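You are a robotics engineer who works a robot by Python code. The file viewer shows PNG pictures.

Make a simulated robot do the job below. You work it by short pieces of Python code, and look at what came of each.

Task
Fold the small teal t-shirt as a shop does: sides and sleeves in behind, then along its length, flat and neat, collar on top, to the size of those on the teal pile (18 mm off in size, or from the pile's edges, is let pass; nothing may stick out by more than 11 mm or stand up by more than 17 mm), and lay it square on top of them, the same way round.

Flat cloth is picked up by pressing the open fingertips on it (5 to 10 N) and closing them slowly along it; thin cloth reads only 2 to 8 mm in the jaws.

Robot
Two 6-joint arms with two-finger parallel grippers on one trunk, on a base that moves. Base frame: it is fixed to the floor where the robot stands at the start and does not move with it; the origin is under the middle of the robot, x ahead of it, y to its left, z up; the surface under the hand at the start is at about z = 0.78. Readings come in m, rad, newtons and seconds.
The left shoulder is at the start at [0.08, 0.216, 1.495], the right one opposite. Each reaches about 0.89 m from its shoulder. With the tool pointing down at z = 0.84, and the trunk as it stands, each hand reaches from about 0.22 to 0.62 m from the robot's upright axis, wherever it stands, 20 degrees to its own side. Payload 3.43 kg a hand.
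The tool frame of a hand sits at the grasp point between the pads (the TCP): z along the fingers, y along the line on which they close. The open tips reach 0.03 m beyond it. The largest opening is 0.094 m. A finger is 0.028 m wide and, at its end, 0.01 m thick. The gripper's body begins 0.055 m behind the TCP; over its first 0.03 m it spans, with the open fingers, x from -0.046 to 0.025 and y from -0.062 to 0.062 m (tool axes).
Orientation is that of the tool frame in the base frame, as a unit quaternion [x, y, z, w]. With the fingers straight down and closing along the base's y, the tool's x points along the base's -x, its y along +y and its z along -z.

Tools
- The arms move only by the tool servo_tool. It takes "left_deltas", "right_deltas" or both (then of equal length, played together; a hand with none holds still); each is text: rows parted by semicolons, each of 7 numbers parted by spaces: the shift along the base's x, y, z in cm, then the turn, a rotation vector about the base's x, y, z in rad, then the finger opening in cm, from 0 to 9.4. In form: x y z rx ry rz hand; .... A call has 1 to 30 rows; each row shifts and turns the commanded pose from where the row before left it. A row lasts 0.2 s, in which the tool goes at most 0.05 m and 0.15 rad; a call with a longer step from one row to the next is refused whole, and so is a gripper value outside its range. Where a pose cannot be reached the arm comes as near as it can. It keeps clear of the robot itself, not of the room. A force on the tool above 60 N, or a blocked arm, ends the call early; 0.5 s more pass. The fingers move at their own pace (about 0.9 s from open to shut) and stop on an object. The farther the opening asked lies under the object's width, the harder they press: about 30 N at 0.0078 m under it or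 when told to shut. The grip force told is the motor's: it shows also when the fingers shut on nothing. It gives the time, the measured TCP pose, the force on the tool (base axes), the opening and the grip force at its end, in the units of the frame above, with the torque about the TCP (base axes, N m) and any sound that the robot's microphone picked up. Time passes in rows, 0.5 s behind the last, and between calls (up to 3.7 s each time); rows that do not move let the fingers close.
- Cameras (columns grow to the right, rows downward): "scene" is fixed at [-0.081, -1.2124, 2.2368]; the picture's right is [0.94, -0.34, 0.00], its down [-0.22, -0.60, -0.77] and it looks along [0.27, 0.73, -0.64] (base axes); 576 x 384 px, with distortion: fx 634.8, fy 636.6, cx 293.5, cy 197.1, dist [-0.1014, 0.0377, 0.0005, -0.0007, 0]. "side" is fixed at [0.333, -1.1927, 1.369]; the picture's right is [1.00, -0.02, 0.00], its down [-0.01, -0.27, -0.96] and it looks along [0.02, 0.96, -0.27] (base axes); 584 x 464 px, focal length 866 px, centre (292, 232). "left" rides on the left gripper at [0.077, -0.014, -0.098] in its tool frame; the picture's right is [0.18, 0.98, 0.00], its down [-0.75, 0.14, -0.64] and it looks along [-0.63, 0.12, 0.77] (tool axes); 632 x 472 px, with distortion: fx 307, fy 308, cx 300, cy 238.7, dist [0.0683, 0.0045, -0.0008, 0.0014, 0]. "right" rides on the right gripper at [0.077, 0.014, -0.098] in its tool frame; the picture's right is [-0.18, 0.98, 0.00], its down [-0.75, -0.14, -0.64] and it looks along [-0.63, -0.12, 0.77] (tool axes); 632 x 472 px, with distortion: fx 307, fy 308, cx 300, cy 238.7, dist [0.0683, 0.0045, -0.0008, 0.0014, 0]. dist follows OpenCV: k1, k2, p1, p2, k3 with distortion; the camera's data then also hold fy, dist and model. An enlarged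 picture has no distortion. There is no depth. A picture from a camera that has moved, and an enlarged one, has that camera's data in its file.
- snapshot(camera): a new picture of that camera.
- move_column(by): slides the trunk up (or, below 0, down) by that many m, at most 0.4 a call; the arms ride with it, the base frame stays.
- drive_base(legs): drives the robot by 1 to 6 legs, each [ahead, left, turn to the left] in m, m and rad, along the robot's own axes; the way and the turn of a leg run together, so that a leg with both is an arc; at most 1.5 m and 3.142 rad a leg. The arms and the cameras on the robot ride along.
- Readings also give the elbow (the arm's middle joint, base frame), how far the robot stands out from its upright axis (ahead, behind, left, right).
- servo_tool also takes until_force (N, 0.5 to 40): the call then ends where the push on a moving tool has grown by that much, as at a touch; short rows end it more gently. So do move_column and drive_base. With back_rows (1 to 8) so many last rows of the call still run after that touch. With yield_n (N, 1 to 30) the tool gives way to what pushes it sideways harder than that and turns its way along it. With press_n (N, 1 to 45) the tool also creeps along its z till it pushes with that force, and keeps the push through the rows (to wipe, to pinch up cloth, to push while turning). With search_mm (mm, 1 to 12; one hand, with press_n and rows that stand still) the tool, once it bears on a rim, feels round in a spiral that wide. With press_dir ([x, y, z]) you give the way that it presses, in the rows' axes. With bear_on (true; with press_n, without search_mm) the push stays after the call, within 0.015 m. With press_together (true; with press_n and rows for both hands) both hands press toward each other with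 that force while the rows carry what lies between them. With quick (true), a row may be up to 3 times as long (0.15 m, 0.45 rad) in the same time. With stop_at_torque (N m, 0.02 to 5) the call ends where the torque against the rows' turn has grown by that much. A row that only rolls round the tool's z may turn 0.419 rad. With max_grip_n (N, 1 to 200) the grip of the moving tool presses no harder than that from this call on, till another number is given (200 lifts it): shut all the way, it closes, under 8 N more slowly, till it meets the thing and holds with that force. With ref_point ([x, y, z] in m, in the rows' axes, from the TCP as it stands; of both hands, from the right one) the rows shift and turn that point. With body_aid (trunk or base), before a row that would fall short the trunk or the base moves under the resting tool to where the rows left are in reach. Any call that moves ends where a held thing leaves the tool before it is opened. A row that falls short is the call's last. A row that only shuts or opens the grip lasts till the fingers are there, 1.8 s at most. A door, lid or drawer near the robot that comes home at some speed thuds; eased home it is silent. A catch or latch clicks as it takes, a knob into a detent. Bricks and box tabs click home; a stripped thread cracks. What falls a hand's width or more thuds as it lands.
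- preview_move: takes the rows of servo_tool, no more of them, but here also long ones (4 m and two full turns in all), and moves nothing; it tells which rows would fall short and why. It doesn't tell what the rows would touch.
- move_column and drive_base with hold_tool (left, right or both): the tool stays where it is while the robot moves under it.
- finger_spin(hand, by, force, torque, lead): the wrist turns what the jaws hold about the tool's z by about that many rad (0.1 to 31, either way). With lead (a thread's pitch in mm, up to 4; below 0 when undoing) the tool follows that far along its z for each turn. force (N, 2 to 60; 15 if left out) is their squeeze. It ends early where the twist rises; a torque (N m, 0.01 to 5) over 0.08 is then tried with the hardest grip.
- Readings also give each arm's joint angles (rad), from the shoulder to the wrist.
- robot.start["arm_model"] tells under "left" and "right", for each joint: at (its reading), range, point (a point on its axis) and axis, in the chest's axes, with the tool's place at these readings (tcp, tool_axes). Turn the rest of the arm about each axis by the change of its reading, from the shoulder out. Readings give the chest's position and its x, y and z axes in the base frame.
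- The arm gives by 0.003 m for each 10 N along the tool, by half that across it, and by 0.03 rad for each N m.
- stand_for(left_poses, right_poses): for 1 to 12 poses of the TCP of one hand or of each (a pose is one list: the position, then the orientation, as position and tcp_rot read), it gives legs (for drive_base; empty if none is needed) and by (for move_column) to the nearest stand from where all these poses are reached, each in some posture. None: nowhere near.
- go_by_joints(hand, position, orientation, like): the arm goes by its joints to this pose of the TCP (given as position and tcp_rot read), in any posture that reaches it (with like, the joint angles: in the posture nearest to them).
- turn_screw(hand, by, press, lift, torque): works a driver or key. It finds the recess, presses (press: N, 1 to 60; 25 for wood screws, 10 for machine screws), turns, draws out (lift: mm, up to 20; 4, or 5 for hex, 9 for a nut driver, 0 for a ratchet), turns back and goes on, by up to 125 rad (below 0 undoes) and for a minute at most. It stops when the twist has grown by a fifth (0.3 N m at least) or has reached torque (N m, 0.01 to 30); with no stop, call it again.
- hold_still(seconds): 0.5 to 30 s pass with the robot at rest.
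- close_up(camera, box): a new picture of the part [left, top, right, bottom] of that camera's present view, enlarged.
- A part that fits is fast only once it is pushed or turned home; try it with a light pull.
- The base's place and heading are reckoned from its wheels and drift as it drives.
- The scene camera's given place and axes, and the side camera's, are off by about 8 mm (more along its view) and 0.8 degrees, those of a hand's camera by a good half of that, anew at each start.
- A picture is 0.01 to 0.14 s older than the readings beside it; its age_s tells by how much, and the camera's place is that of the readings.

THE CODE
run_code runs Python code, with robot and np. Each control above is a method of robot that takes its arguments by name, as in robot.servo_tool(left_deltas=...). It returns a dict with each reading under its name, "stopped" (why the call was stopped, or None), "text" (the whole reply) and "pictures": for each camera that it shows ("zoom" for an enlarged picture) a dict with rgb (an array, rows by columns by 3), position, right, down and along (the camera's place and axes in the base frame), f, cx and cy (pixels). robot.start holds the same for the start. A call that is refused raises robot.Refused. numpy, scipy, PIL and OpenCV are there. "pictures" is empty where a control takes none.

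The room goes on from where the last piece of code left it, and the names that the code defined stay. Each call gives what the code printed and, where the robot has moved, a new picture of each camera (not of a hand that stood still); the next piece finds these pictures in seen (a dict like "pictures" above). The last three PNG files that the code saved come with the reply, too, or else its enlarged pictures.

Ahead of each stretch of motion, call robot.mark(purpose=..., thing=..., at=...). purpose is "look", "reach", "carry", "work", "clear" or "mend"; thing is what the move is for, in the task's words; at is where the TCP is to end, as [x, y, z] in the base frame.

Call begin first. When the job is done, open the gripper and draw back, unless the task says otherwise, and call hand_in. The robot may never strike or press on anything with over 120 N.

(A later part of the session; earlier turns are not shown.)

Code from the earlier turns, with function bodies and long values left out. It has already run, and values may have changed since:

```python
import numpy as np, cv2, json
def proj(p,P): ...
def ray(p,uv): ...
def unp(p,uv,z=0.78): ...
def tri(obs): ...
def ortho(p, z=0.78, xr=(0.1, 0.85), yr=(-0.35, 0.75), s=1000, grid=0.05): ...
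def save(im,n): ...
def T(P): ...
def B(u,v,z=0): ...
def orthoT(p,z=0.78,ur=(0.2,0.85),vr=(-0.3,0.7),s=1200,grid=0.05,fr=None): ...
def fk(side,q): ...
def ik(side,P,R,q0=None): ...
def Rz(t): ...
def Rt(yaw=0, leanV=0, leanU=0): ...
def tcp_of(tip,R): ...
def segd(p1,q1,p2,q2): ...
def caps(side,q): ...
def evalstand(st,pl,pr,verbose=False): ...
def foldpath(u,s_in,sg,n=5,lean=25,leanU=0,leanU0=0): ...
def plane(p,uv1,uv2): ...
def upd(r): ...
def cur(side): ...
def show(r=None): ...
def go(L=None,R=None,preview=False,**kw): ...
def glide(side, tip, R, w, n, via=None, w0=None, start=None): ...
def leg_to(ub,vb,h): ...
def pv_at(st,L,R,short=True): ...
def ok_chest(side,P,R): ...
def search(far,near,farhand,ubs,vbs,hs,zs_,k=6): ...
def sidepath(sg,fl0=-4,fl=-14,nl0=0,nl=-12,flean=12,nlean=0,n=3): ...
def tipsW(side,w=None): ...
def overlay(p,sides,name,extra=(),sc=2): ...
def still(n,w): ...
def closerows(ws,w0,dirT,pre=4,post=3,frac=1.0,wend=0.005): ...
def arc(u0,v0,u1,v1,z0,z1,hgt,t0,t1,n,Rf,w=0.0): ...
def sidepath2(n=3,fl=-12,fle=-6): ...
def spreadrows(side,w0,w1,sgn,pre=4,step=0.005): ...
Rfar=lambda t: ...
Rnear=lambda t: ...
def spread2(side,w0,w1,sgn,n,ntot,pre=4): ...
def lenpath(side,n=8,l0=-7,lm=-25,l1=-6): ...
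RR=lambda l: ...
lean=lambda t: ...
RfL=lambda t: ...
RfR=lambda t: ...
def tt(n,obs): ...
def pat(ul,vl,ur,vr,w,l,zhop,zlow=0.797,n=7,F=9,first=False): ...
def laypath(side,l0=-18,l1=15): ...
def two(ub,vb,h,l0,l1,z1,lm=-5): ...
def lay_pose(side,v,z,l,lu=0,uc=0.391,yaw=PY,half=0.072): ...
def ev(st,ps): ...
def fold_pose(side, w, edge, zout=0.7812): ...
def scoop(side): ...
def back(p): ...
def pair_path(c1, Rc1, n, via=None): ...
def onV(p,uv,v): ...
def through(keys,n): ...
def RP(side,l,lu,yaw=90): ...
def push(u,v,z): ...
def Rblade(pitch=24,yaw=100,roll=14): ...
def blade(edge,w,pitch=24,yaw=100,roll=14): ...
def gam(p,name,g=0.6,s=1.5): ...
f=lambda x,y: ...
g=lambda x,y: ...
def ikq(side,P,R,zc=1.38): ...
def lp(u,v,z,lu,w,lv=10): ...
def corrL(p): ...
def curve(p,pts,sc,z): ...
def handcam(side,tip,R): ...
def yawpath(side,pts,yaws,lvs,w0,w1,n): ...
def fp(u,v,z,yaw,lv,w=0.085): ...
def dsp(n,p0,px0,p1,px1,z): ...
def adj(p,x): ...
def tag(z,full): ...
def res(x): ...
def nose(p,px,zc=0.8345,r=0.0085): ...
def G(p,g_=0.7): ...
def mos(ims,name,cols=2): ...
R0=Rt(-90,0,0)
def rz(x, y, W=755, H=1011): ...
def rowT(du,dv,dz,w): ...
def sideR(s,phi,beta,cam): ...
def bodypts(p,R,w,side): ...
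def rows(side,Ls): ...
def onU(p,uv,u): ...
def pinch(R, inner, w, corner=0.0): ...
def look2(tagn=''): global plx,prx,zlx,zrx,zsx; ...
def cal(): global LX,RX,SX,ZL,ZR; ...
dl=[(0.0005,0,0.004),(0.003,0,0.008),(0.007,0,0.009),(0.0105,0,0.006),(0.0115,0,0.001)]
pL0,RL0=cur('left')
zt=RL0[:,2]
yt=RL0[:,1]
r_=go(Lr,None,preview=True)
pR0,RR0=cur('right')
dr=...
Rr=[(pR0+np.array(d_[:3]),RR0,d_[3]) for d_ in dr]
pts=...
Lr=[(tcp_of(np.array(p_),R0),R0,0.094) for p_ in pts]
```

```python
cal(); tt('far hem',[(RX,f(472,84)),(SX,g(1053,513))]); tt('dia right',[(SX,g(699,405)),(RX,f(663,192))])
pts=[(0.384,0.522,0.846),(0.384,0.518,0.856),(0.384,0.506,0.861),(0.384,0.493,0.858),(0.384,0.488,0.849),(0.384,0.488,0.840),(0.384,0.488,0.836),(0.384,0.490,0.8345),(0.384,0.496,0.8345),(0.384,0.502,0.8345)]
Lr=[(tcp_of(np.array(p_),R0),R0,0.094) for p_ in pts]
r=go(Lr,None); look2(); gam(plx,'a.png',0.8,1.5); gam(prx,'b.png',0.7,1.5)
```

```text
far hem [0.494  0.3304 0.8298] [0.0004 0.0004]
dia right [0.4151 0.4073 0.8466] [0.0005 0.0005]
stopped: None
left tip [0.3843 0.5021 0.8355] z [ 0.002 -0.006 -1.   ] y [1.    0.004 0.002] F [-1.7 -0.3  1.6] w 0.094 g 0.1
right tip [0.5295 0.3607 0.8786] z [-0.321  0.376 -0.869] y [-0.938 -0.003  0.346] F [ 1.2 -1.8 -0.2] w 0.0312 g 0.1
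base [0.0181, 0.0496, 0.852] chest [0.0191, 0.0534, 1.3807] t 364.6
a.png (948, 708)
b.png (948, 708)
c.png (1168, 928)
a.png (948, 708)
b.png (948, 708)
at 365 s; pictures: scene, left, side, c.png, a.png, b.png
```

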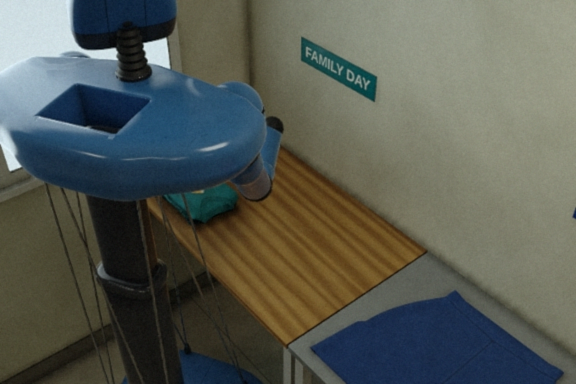

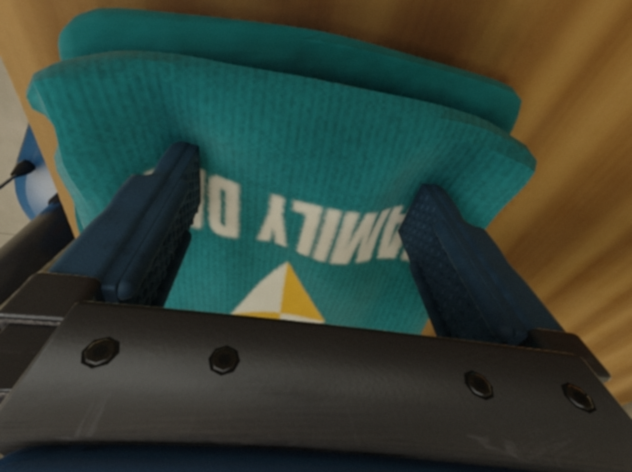

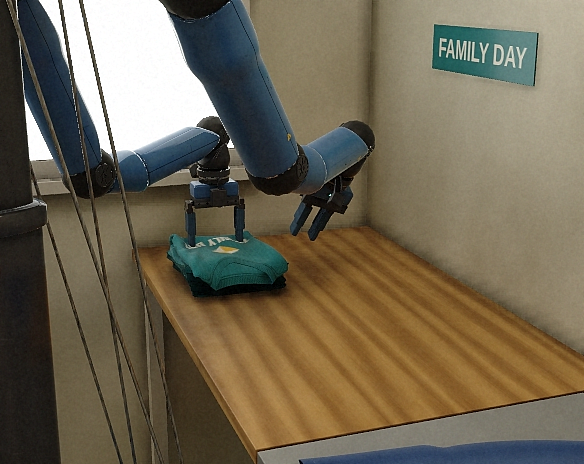

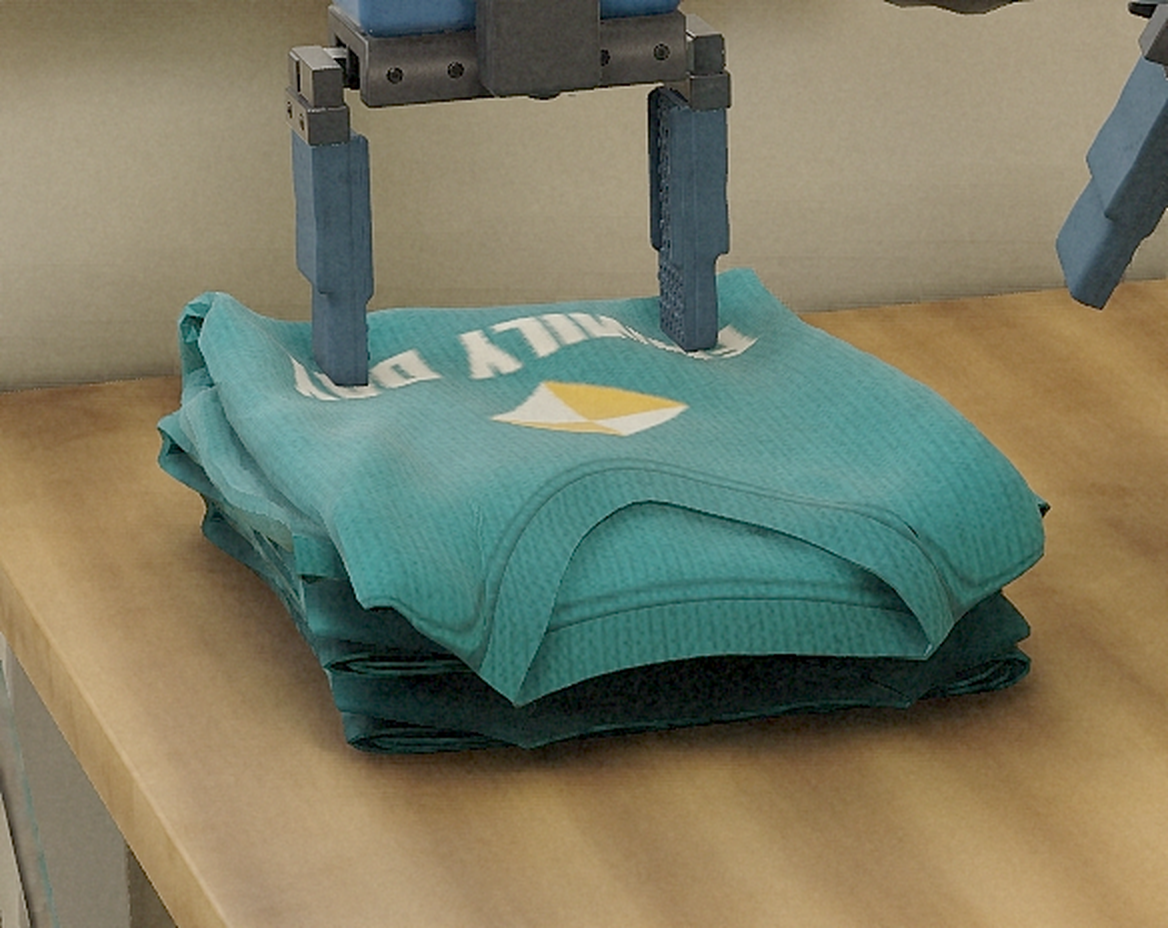

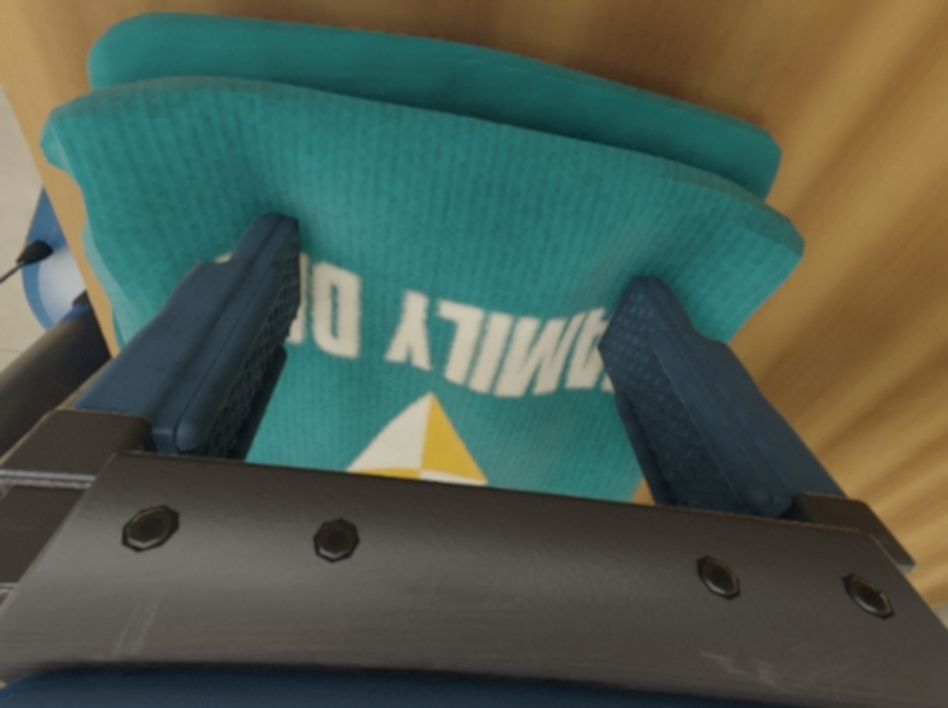

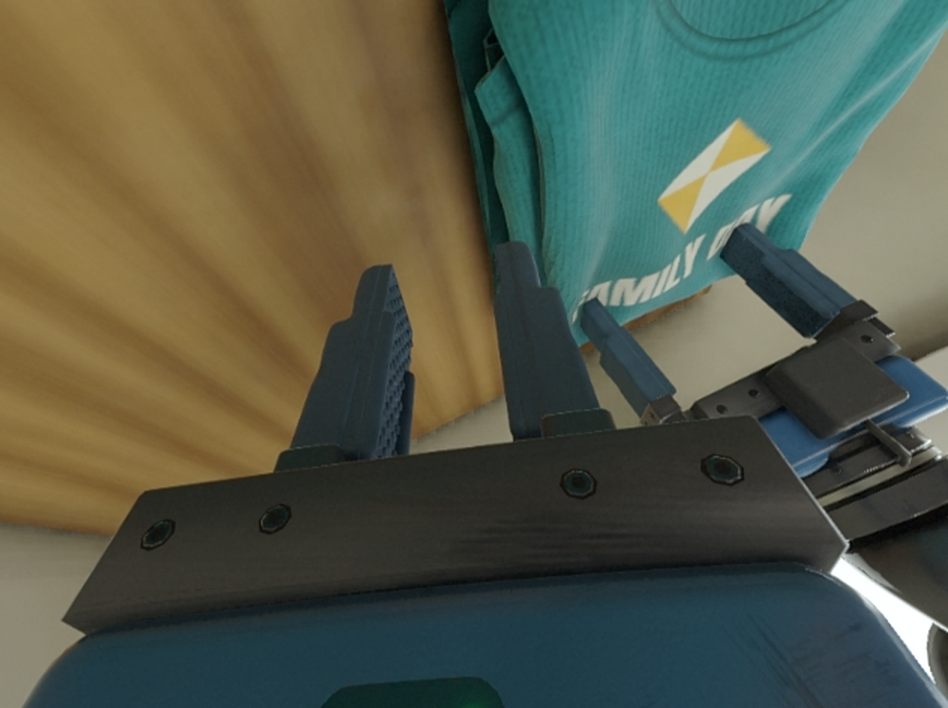

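```python
cal(); tt('far hem',[(RX,f(475,88)),(SX,g(1050,507))]); tt('dia right',[(SX,g(690,406)),(RX,f(657,202))])
print('near hem',np.round(T(unp(SX,g(303,577),0.829)),4),' was',np.round(T(unp(SX,g(315,584),0.829)),4))
pts=[(0.384,0.506,0.835),(0.384,0.512,0.835),(0.384,0.518,0.835)]
Lr=[(tcp_of(np.array(p_),R0),R0,0.094) for p_ in pts]
r=go(Lr,None); look2(); gam(plx,'a.png',0.8,1.5); gam(prx,'b.png',0.7,1.5)
```

```text
far hem [0.4936 0.3311 0.8312] [0.0006 0.0006]
dia right [0.4146 0.4152 0.8443] [0.0003 0.0003]
near hem [0.2871 0.3505 0.829 ]  was [0.2888 0.3438 0.829 ]
stopped: None
left tip [0.3836 0.5183 0.8352] z [ 0.001  0.006 -1.   ] y [ 1.    -0.004  0.001] F [-0.3 -1.6  0.9] w 0.094 g 0.1
right tip [0.5295 0.3607 0.8786] z [-0.321  0.376 -0.869] y [-0.938 -0.003  0.346] F [ 1.2 -1.7 -0.1] w 0.0312 g 0.0
base [0.0181, 0.0496, 0.852] chest [0.0191, 0.0534, 1.3807] t 365.8
a.png (948, 708)
b.png (948, 708)
c.png (1168, 928)
a.png (948, 708)
b.png (948, 708)
at 366 s; pictures: scene, left, side, c.png, a.png, b.png
```

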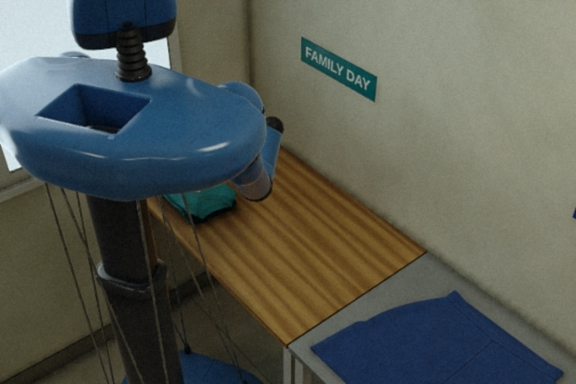

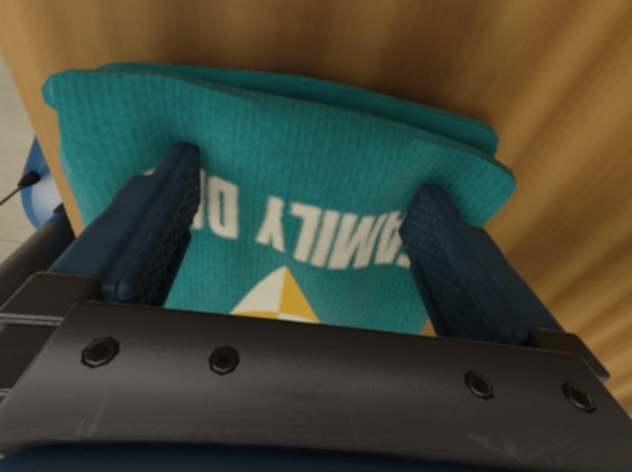

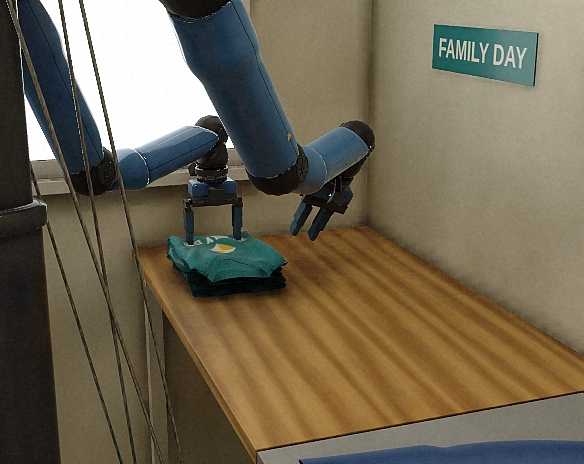

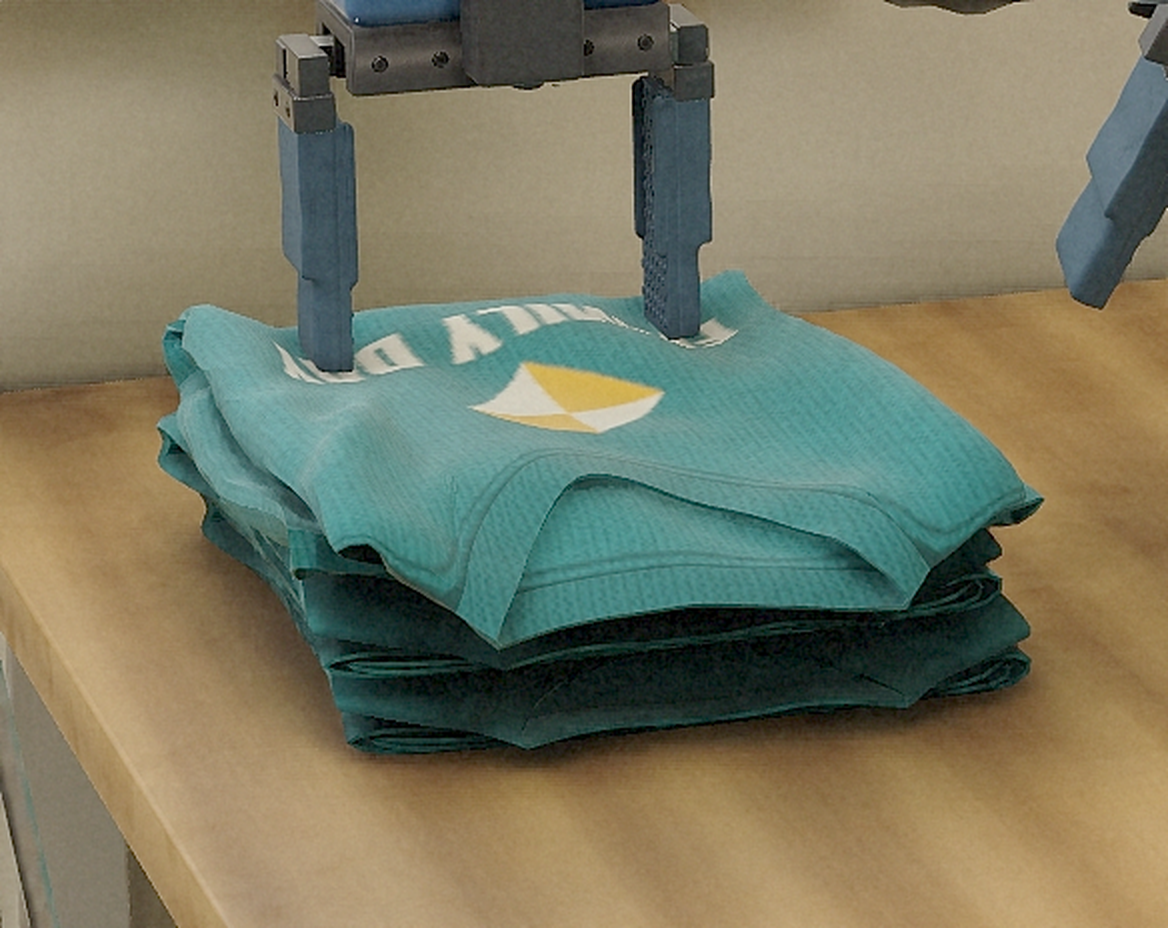

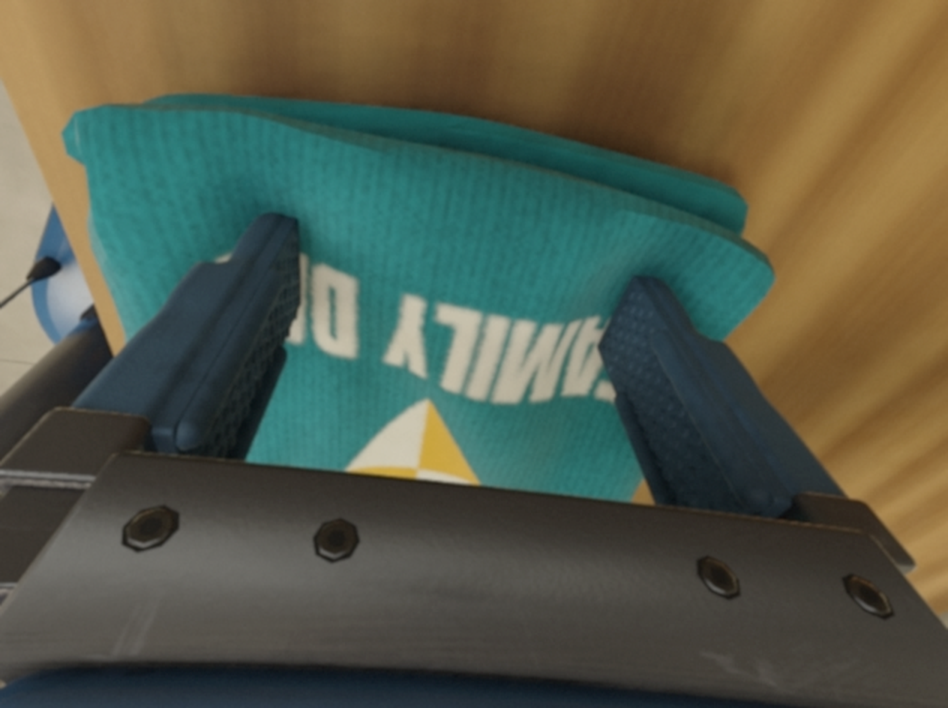

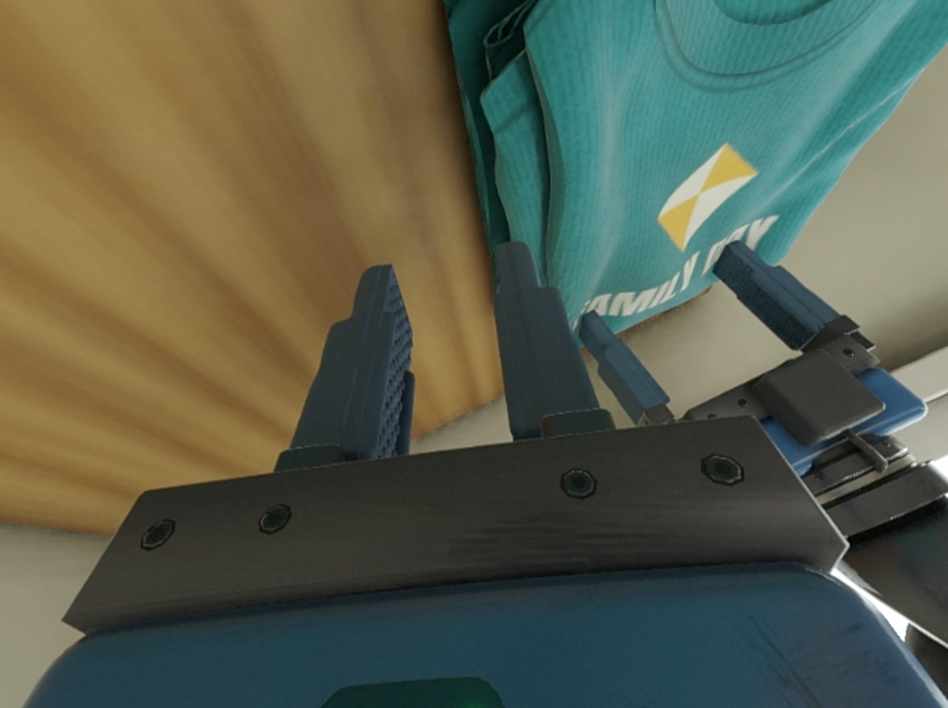

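```python
cal(); tt('far hem',[(RX,f(480,96)),(SX,g(1044,499))]); tt('dia right',[(SX,g(665,392)),(RX,f(657,218))]); tt('dia top',[(SX,g(599,433)),(RX,f(727,142))]); tt('dia left',[(SX,g(470,407)),(RX,f(758,175))])
tt('far sh',[(RX,f(522,27)),(SX,g(1027,497))])
for n_,uv in [('near tip',(499,648)),('far tip',(905,610)),('near sh',(336,550)),('near hem',(297,577)),('pile near tip',(505,668))]:
    print(n_,[np.round(T(unp(SX,g(*uv),z)),4)[:2].tolist() for z in (0.811,0.82,0.825,0.83,0.84)])
for n_,uv in [('nose',(75,112)),('nose',(230,110)),('nose',(400,140)),('nose',(600,185)),('nose',(720,225)),('nose',(772,268)),('near edge',(64,140)),('near edge',(92,240))]:
    print(n_,[np.round(T(unp(LX,f(*uv),z)),4)[:2].tolist() for z in (0.835,0.845)])
for n_,uv in [('pile nose',(180,96)),('pile nose',(450,117)),('pile nose',(735,193))]:
    print(n_,[np.round(T(unp(LX,f(*uv),z)),4)[:2].tolist() for z in (0.81,0.816)])
```

```text
far hem [0.4927 0.3334 0.8328] [0.0007 0.0007]
dia right [0.4112 0.4281 0.8446] [0.0007 0.0007]
dia top [0.3837 0.3995 0.8438] [0.0007 0.0007]
dia left [0.3549 0.4322 0.8454] [0.0003 0.0003]
far sh [0.481  0.3146 0.8406] [0.0006 0.0006]
near tip [[0.3346, 0.3268], [0.3283, 0.302], [0.3249, 0.2883], [0.3214, 0.2745], [0.3145, 0.2471]]
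far tip [[0.4467, 0.3191], [0.4387, 0.2945], [0.4343, 0.2808], [0.4298, 0.2671], [0.4209, 0.2398]]
near sh [[0.3125, 0.4222], [0.3066, 0.396], [0.3033, 0.3814], [0.3, 0.3668], [0.2935, 0.3376]]
near hem [[0.2969, 0.403], [0.2912, 0.377], [0.2881, 0.3626], [0.285, 0.3482], [0.2787, 0.3194]]
pile near tip [[0.332, 0.3108], [0.3258, 0.2863], [0.3224, 0.2727], [0.3189, 0.2591], [0.312, 0.2319]]
nose [[0.2903, 0.5461], [0.2968, 0.5495]]
nose [[0.324, 0.5537], [0.3277, 0.5566]]
nose [[0.3631, 0.5548], [0.3636, 0.5576]]
nose [[0.4151, 0.5528], [0.4113, 0.5557]]
nose [[0.4509, 0.5476], [0.4442, 0.5509]]
nose [[0.4722, 0.5379], [0.4637, 0.542]]
near edge [[0.2858, 0.5392], [0.2927, 0.5433]]
near edge [[0.2838, 0.5137], [0.2908, 0.5198]]
pile nose [[0.3022, 0.5473], [0.3049, 0.549]]
pile nose [[0.3753, 0.5563], [0.375, 0.5576]]
pile nose [[0.4665, 0.5494], [0.4625, 0.551]]
at 366 s; pictures: none, as the robot has not moved
```

```python
Lr=[]
for s_,z_ in [(0.15,0.835),(0.4,0.835),(0.67,0.835),(0.9,0.835),(1.0,0.835)]:
    R_=Rt(-90+2.5*s_,0,0); Lr.append((tcp_of(np.array([0.3836+0.002*s_,0.5183+0.021*s_,z_]),R_),R_,0.094))
print(np.round(Lr[-1][1][:,1],3))
r=go(Lr,None); look2(); gam(plx,'a.png',0.8,1.5); gam(prx,'b.png',0.7,1.5)
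```

```text
[0.999 0.044 0.   ]
stopped: None
left tip [0.3857 0.5394 0.8343] z [-0.003 -0.002 -1.   ] y [ 0.999  0.044 -0.003] F [-0.8 -0.5  1.5] w 0.094 g 0.0
right tip [0.5295 0.3609 0.8786] z [-0.321  0.376 -0.869] y [-0.938 -0.003  0.346] F [ 1.  -1.9  0. ] w 0.0312 g 0.0
base [0.0181, 0.0496, 0.852] chest [0.0191, 0.0536, 1.3807] t 367.2
a.png (948, 708)
b.png (948, 708)
c.png (1168, 928)
a.png (948, 708)
b.png (948, 708)
at 367 s; pictures: scene, left, side, c.png, a.png, b.png
```

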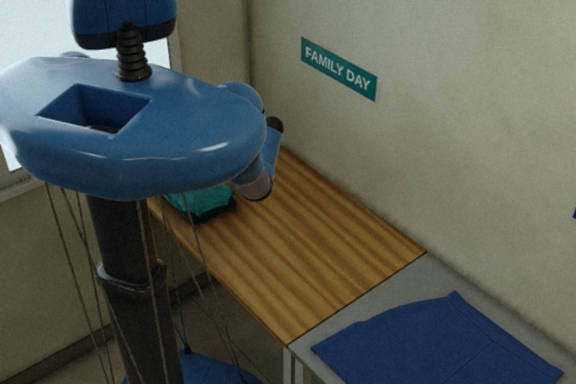

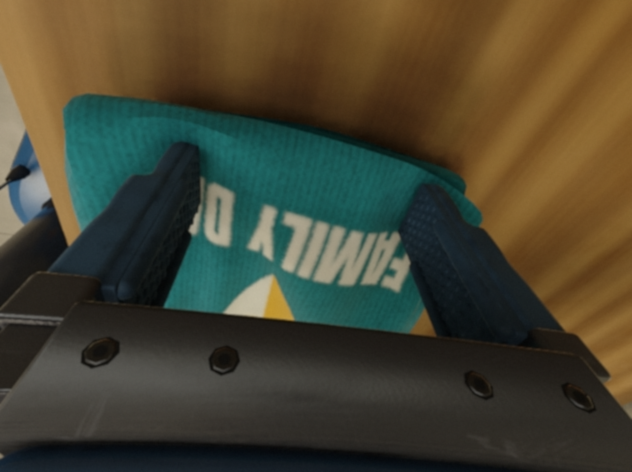

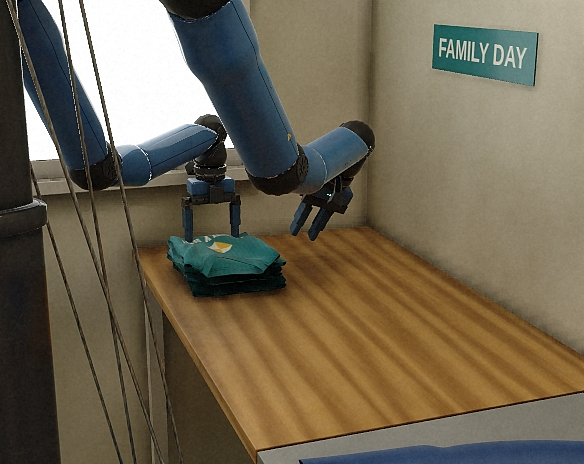

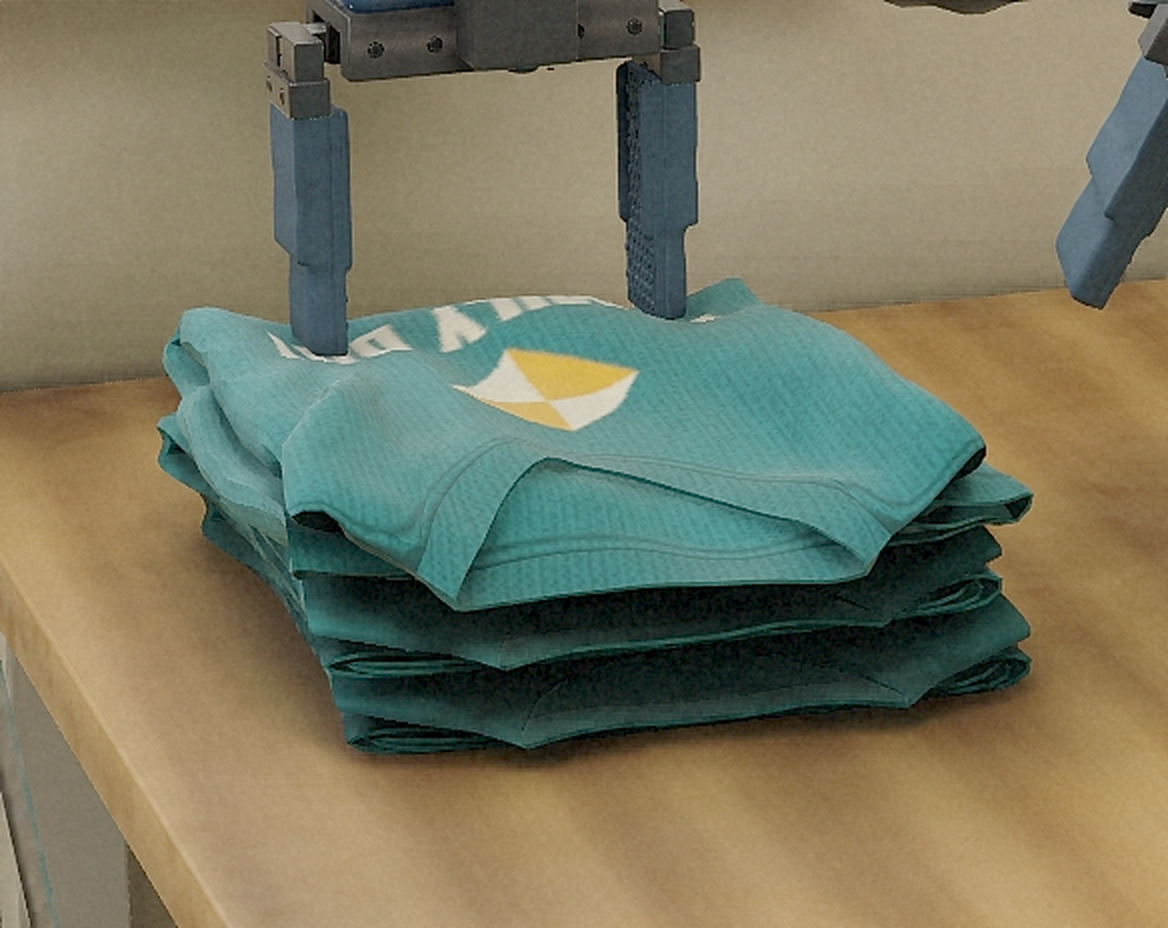

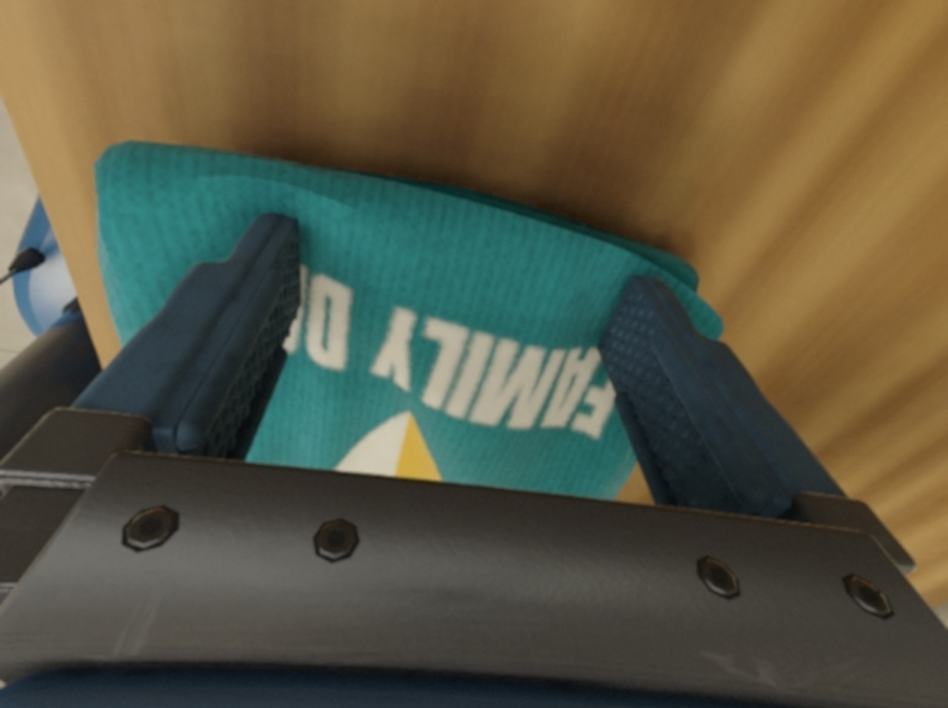

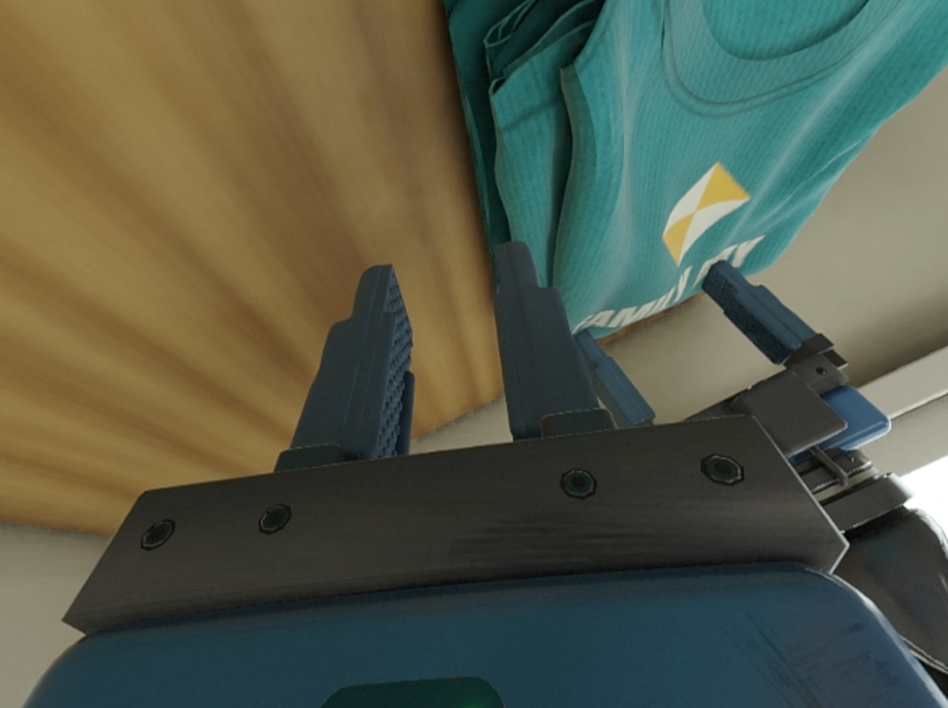

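```python
robot.mark(purpose='mend',thing='small teal t-shirt',at=list(B(0.386,0.515,0.94)))
Lr=[]
for p_,y_,w_ in [((0.3857,0.5394,0.842),2.5,0.094),((0.3857,0.539,0.858),2.5,0.094),((0.386,0.534,0.880),1.6,0.094),((0.386,0.524,0.900),0.6,0.094),((0.386,0.515,0.910),0,0.094)]:
    R_=Rt(-90+y_,0,0); Lr.append((tcp_of(np.array(p_),R_),R_,w_))
r=go(Lr,None); look2(); gam(plx,'a.png',0.8,1.5)
zrx=robot.close_up(camera='right',box=[270,0,632,260])['pictures']['zoom']; gam(zrx,'b.png',0.65,1.5)
```

```text
stopped: None
left tip [0.3859 0.5149 0.91  ] z [ 0.001  0.006 -1.   ] y [1.    0.006 0.001] F [ 0.1 -0.1  0.5] w 0.094 g 0.1
right tip [0.5295 0.361  0.8786] z [-0.321  0.376 -0.869] y [-0.938 -0.003  0.346] F [ 1.2 -1.7 -0.1] w 0.0312 g 0.0
base [0.0181, 0.0496, 0.852] chest [0.019, 0.0537, 1.3807] t 368.8
a.png (948, 708)
b.png (948, 708)
c.png (1168, 928)
a.png (948, 708)
b.png (948, 708)
at 369 s; pictures: scene, left, side, c.png, a.png, b.png
```

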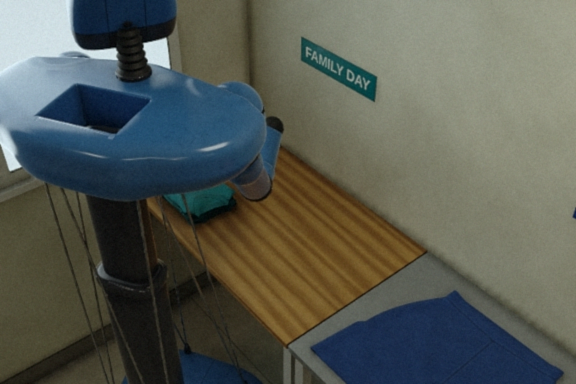

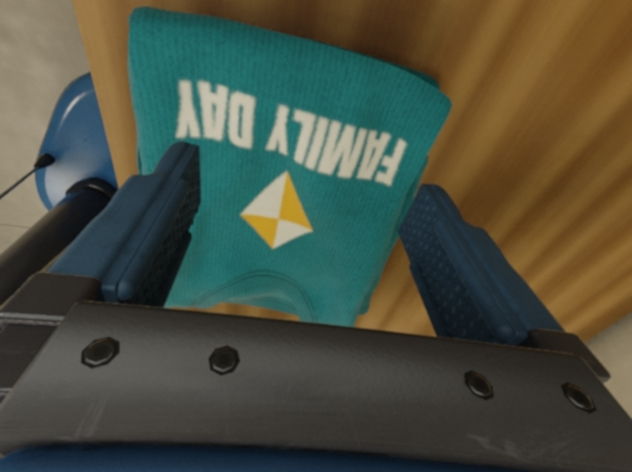

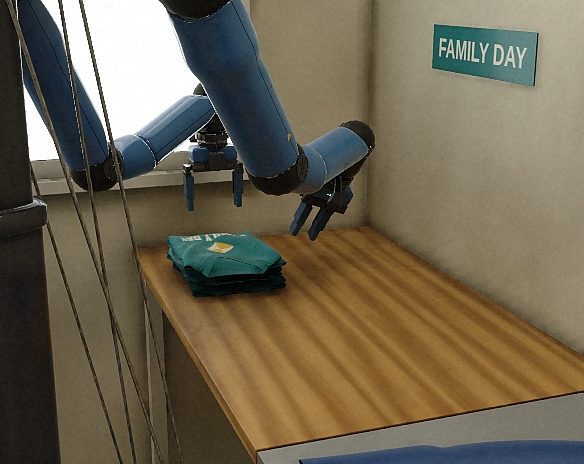

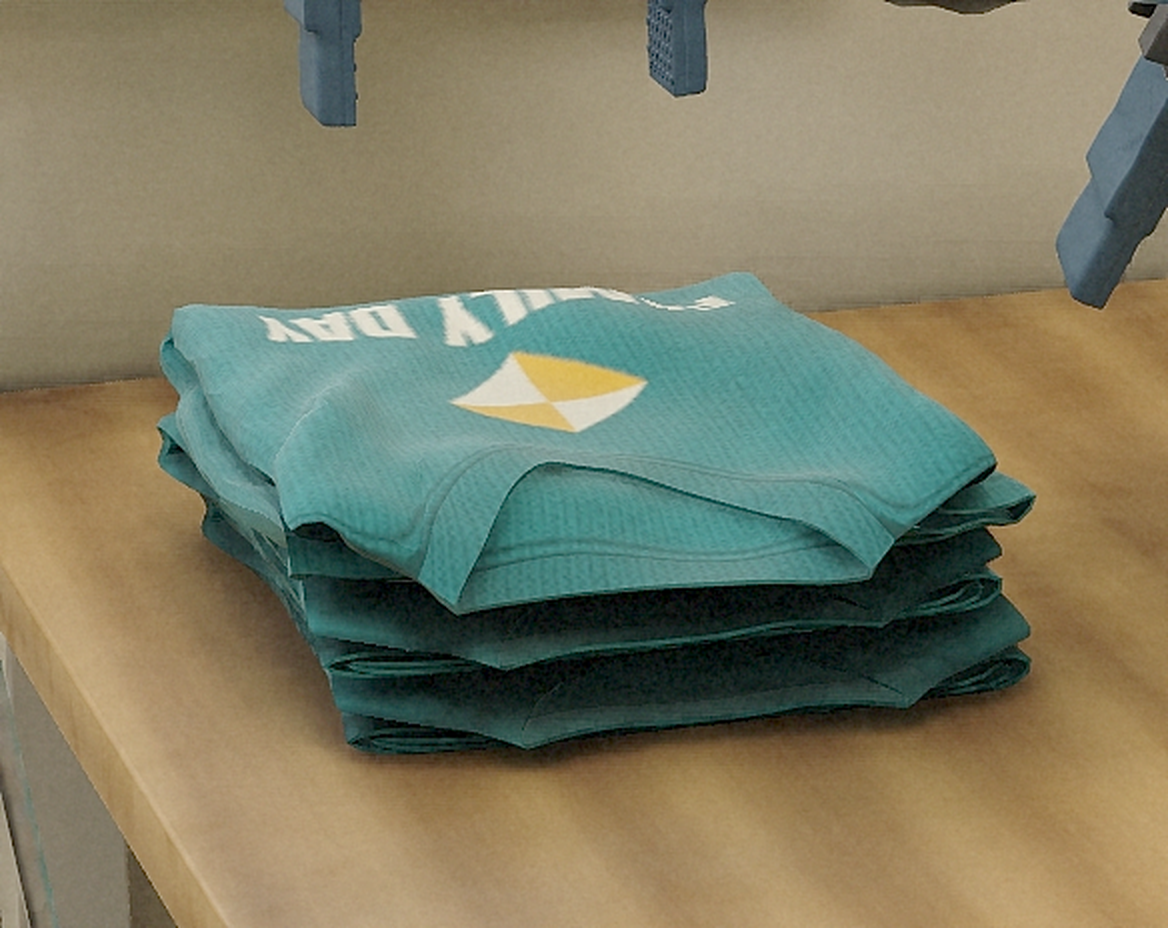

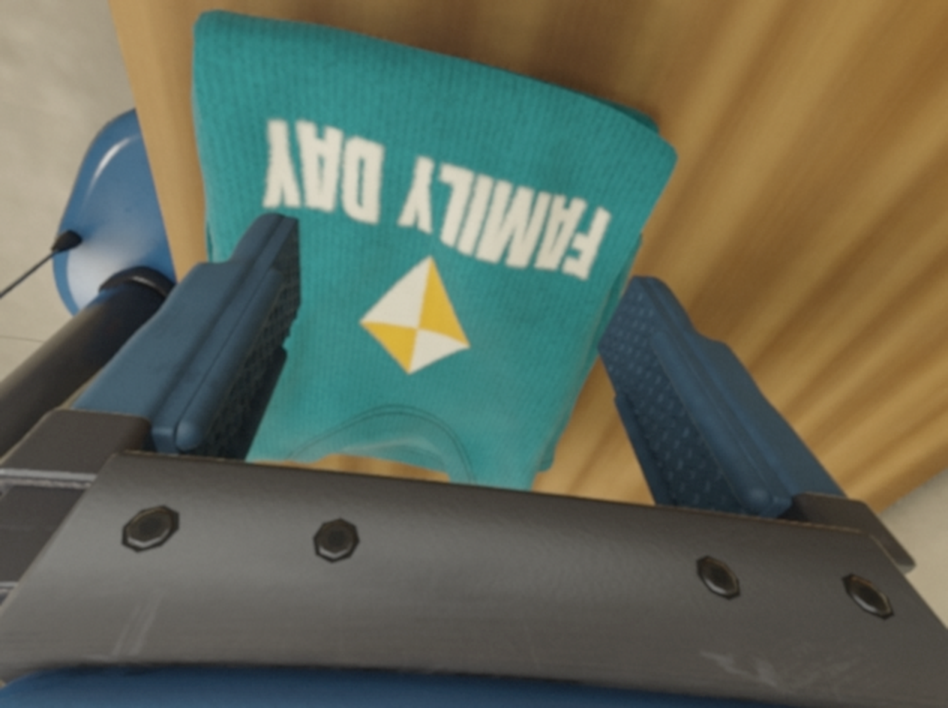

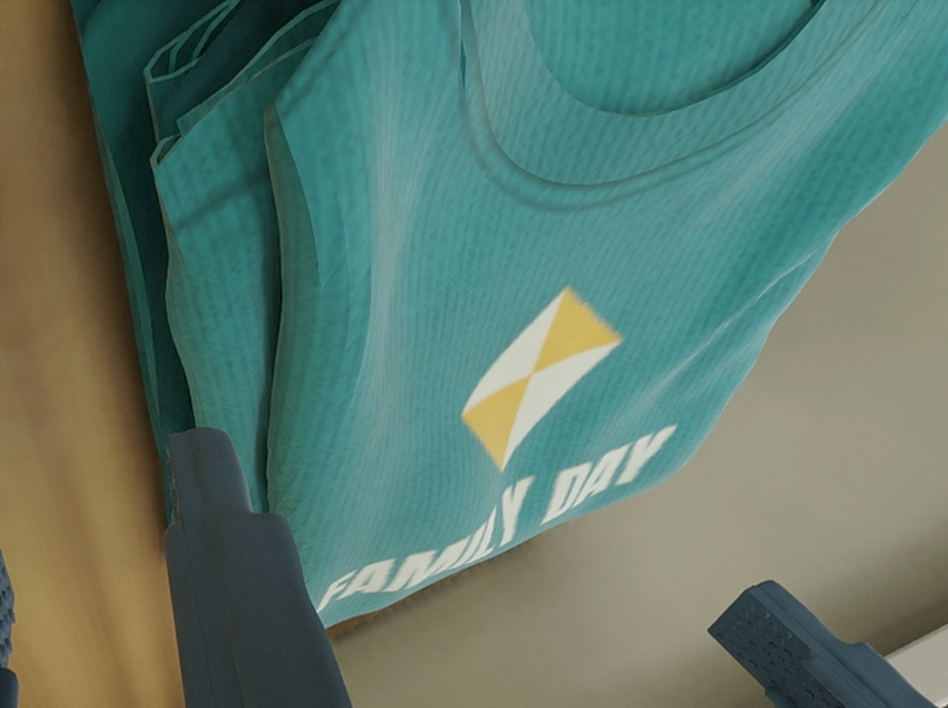

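```python
cal()
tt('far hem',[(ZR,f(152,160)),(SX,g(1035,495))]); tt('far sh',[(ZR,f(268,108)),(SX,g(997,468))])
tt('pile far hem',[(ZR,f(145,72)),(SX,g(1002,580))])
tt('dia right',[(LX,f(470,346)),(SX,g(648,381)),(ZR,f(461,412))]); tt('dia top',[(LX,f(410,375)),(SX,g(577,433)),(ZR,f(568,286))]); tt('dia left',[(LX,f(359,322)),(SX,g(449,403)),(ZR,f(623,341))])
tt('dia tip',[(LX,f(430,255)),(SX,g(511,351)),(ZR,f(501,473))])
tt('Y foot',[(LX,f(267,121)),(SX,g(260,318)),(ZR,f(652,456))]); tt('F foot',[(LX,f(612,209)),(ZR,f(317,612))])
tt('near corner top',[(LX,f(196,40)),(SX,g(180,308))]); tt('far corner top',[(LX,f(676,152)),(SX,g(748,274))])
for n_,uv in [('near tip',(456,614)),('far tip',(870,580)),('near sh',(290,528)),('near hem',(292,575)),('pile near tip',(503,668)),('pile far tip',(884,625)),('pile near sh',(314,638)),('pile far sh',(1001,553))]:
    print(n_,[np.round(T(unp(SX,g(*uv),z)),4)[:2].tolist() for z in (0.811,0.816,0.826,0.83,0.845)])
for n_,uv in [('nose',(215,10)),('nose',(330,27)),('nose',(450,55)),('nose',(570,90)),('nose',(660,138)),('near edge',(193,50)),('near edge',(195,120)),('near edge',(207,240)),('far edge',(640,240)),('far edge',(598,355)),('far edge',(552,465))]:
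    print(n_,[np.round(T(unp(LX,f(*uv),z)),4)[:2].tolist() for z in (0.83,0.84)])
print('far bottom edge',[np.round(T(unp(ZR,f(*uv),0.83)),4)[:2].tolist() for uv in [(165,230),(168,310),(195,425)]])
print('far top edge',[np.round(T(unp(ZR,f(*uv),0.84)),4)[:2].tolist() for uv in [(270,150),(280,290),(268,430),(268,505)]])
print('near edges (side)',[np.round(onV(SX,g(*uv),v),4).tolist() for uv,v in [((176,415),0.50),((185,440),0.47),((215,490),0.42),((250,520),0.39),((275,485),0.39),((220,420),0.46)]])
zs20=robot.close_up(camera='side',box=[160,235,225,295])['pictures']['zoom']; gam(zs20,'a.png',0.55,2)
zs21=robot.close_up(camera='side',box=[245,245,295,290])['pictures']['zoom']; gam(zs21,'b.png',0.55,1.6)
zc18=robot.close_up(camera='scene',box=[150,165,246,235])['pictures']['zoom']; gam(zc18,'c.png',0.7,1.6)
```

```text
far hem [0.4902 0.3328 0.8342] [0.0011 0.0011]
far sh [0.4752 0.3232 0.8471] [0.0003 0.0003]
pile far hem [0.48   0.3315 0.8111] [0.001 0.001]
dia right [0.409  0.4407 0.8437] [0.0009 0.0015 0.0014]
dia top [0.3807 0.4126 0.8402] [0.0006 0.0007 0.0008]
dia left [0.3516 0.4455 0.8427] [0.0004 0.0007 0.0006]
dia tip [0.3809 0.4879 0.8427] [0.0005 0.001  0.0008]
Y foot [0.313  0.5263 0.8471] [0.0046 0.0037 0.0061]
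F foot [0.4504 0.5215 0.8428] [0.0012 0.0012]
near corner top [0.2963 0.5497 0.8482] [0.0004 0.0004]
far corner top [0.4693 0.5457 0.8415] [0.0022 0.0022]
near tip [[0.3306, 0.3577], [0.3272, 0.3436], [0.3203, 0.3156], [0.3176, 0.3044], [0.3073, 0.2624]]
far tip [[0.4455, 0.3464], [0.4411, 0.3325], [0.4322, 0.3047], [0.4286, 0.2935], [0.4153, 0.2518]]
near sh [[0.3047, 0.4458], [0.3015, 0.431], [0.2951, 0.4014], [0.2925, 0.3896], [0.2829, 0.3452]]
near hem [[0.296, 0.4051], [0.2929, 0.3907], [0.2866, 0.3618], [0.2841, 0.3503], [0.2747, 0.307]]
pile near tip [[0.3315, 0.311], [0.3281, 0.2974], [0.3212, 0.2702], [0.3184, 0.2593], [0.3081, 0.2185]]
pile far tip [[0.4375, 0.3093], [0.4331, 0.2957], [0.4244, 0.2685], [0.4209, 0.2577], [0.4077, 0.2169]]
pile near sh [[0.2897, 0.3516], [0.2867, 0.3376], [0.2805, 0.3097], [0.278, 0.2985], [0.2688, 0.2566]]
pile far sh [[0.4873, 0.3561], [0.4824, 0.3421], [0.4728, 0.3141], [0.469, 0.3029], [0.4545, 0.2609]]
nose [[0.2962, 0.5561], [0.2999, 0.5575]]
nose [[0.3339, 0.5597], [0.3357, 0.5609]]
nose [[0.3762, 0.56], [0.3759, 0.5612]]
nose [[0.4227, 0.5574], [0.4201, 0.5587]]
nose [[0.4639, 0.5476], [0.4592, 0.5494]]
near edge [[0.2869, 0.5432], [0.2911, 0.5452]]
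near edge [[0.2834, 0.5203], [0.2877, 0.5235]]
near edge [[0.2798, 0.4699], [0.2843, 0.4756]]
far edge [[0.4759, 0.5061], [0.4707, 0.51]]
far edge [[0.4838, 0.4378], [0.4781, 0.4451]]
far edge [[0.4902, 0.3383], [0.4842, 0.3506]]
far bottom edge [[0.4883, 0.35], [0.4895, 0.3693], [0.4856, 0.4088]]
far top edge [[0.4707, 0.3357], [0.4678, 0.3682], [0.47, 0.411], [0.4695, 0.4436]]
near edges (side) [[0.2842, 0.5, 0.8308], [0.2806, 0.47, 0.8326], [0.2784, 0.42, 0.8332], [0.2816, 0.39, 0.8334], [0.2889, 0.39, 0.8427], [0.2888, 0.46, 0.8406]]
a.png (1168, 928)
b.png (934, 742)
c.png (921, 614)
at 369 s; pictures: a.png, b.png, c.png
```

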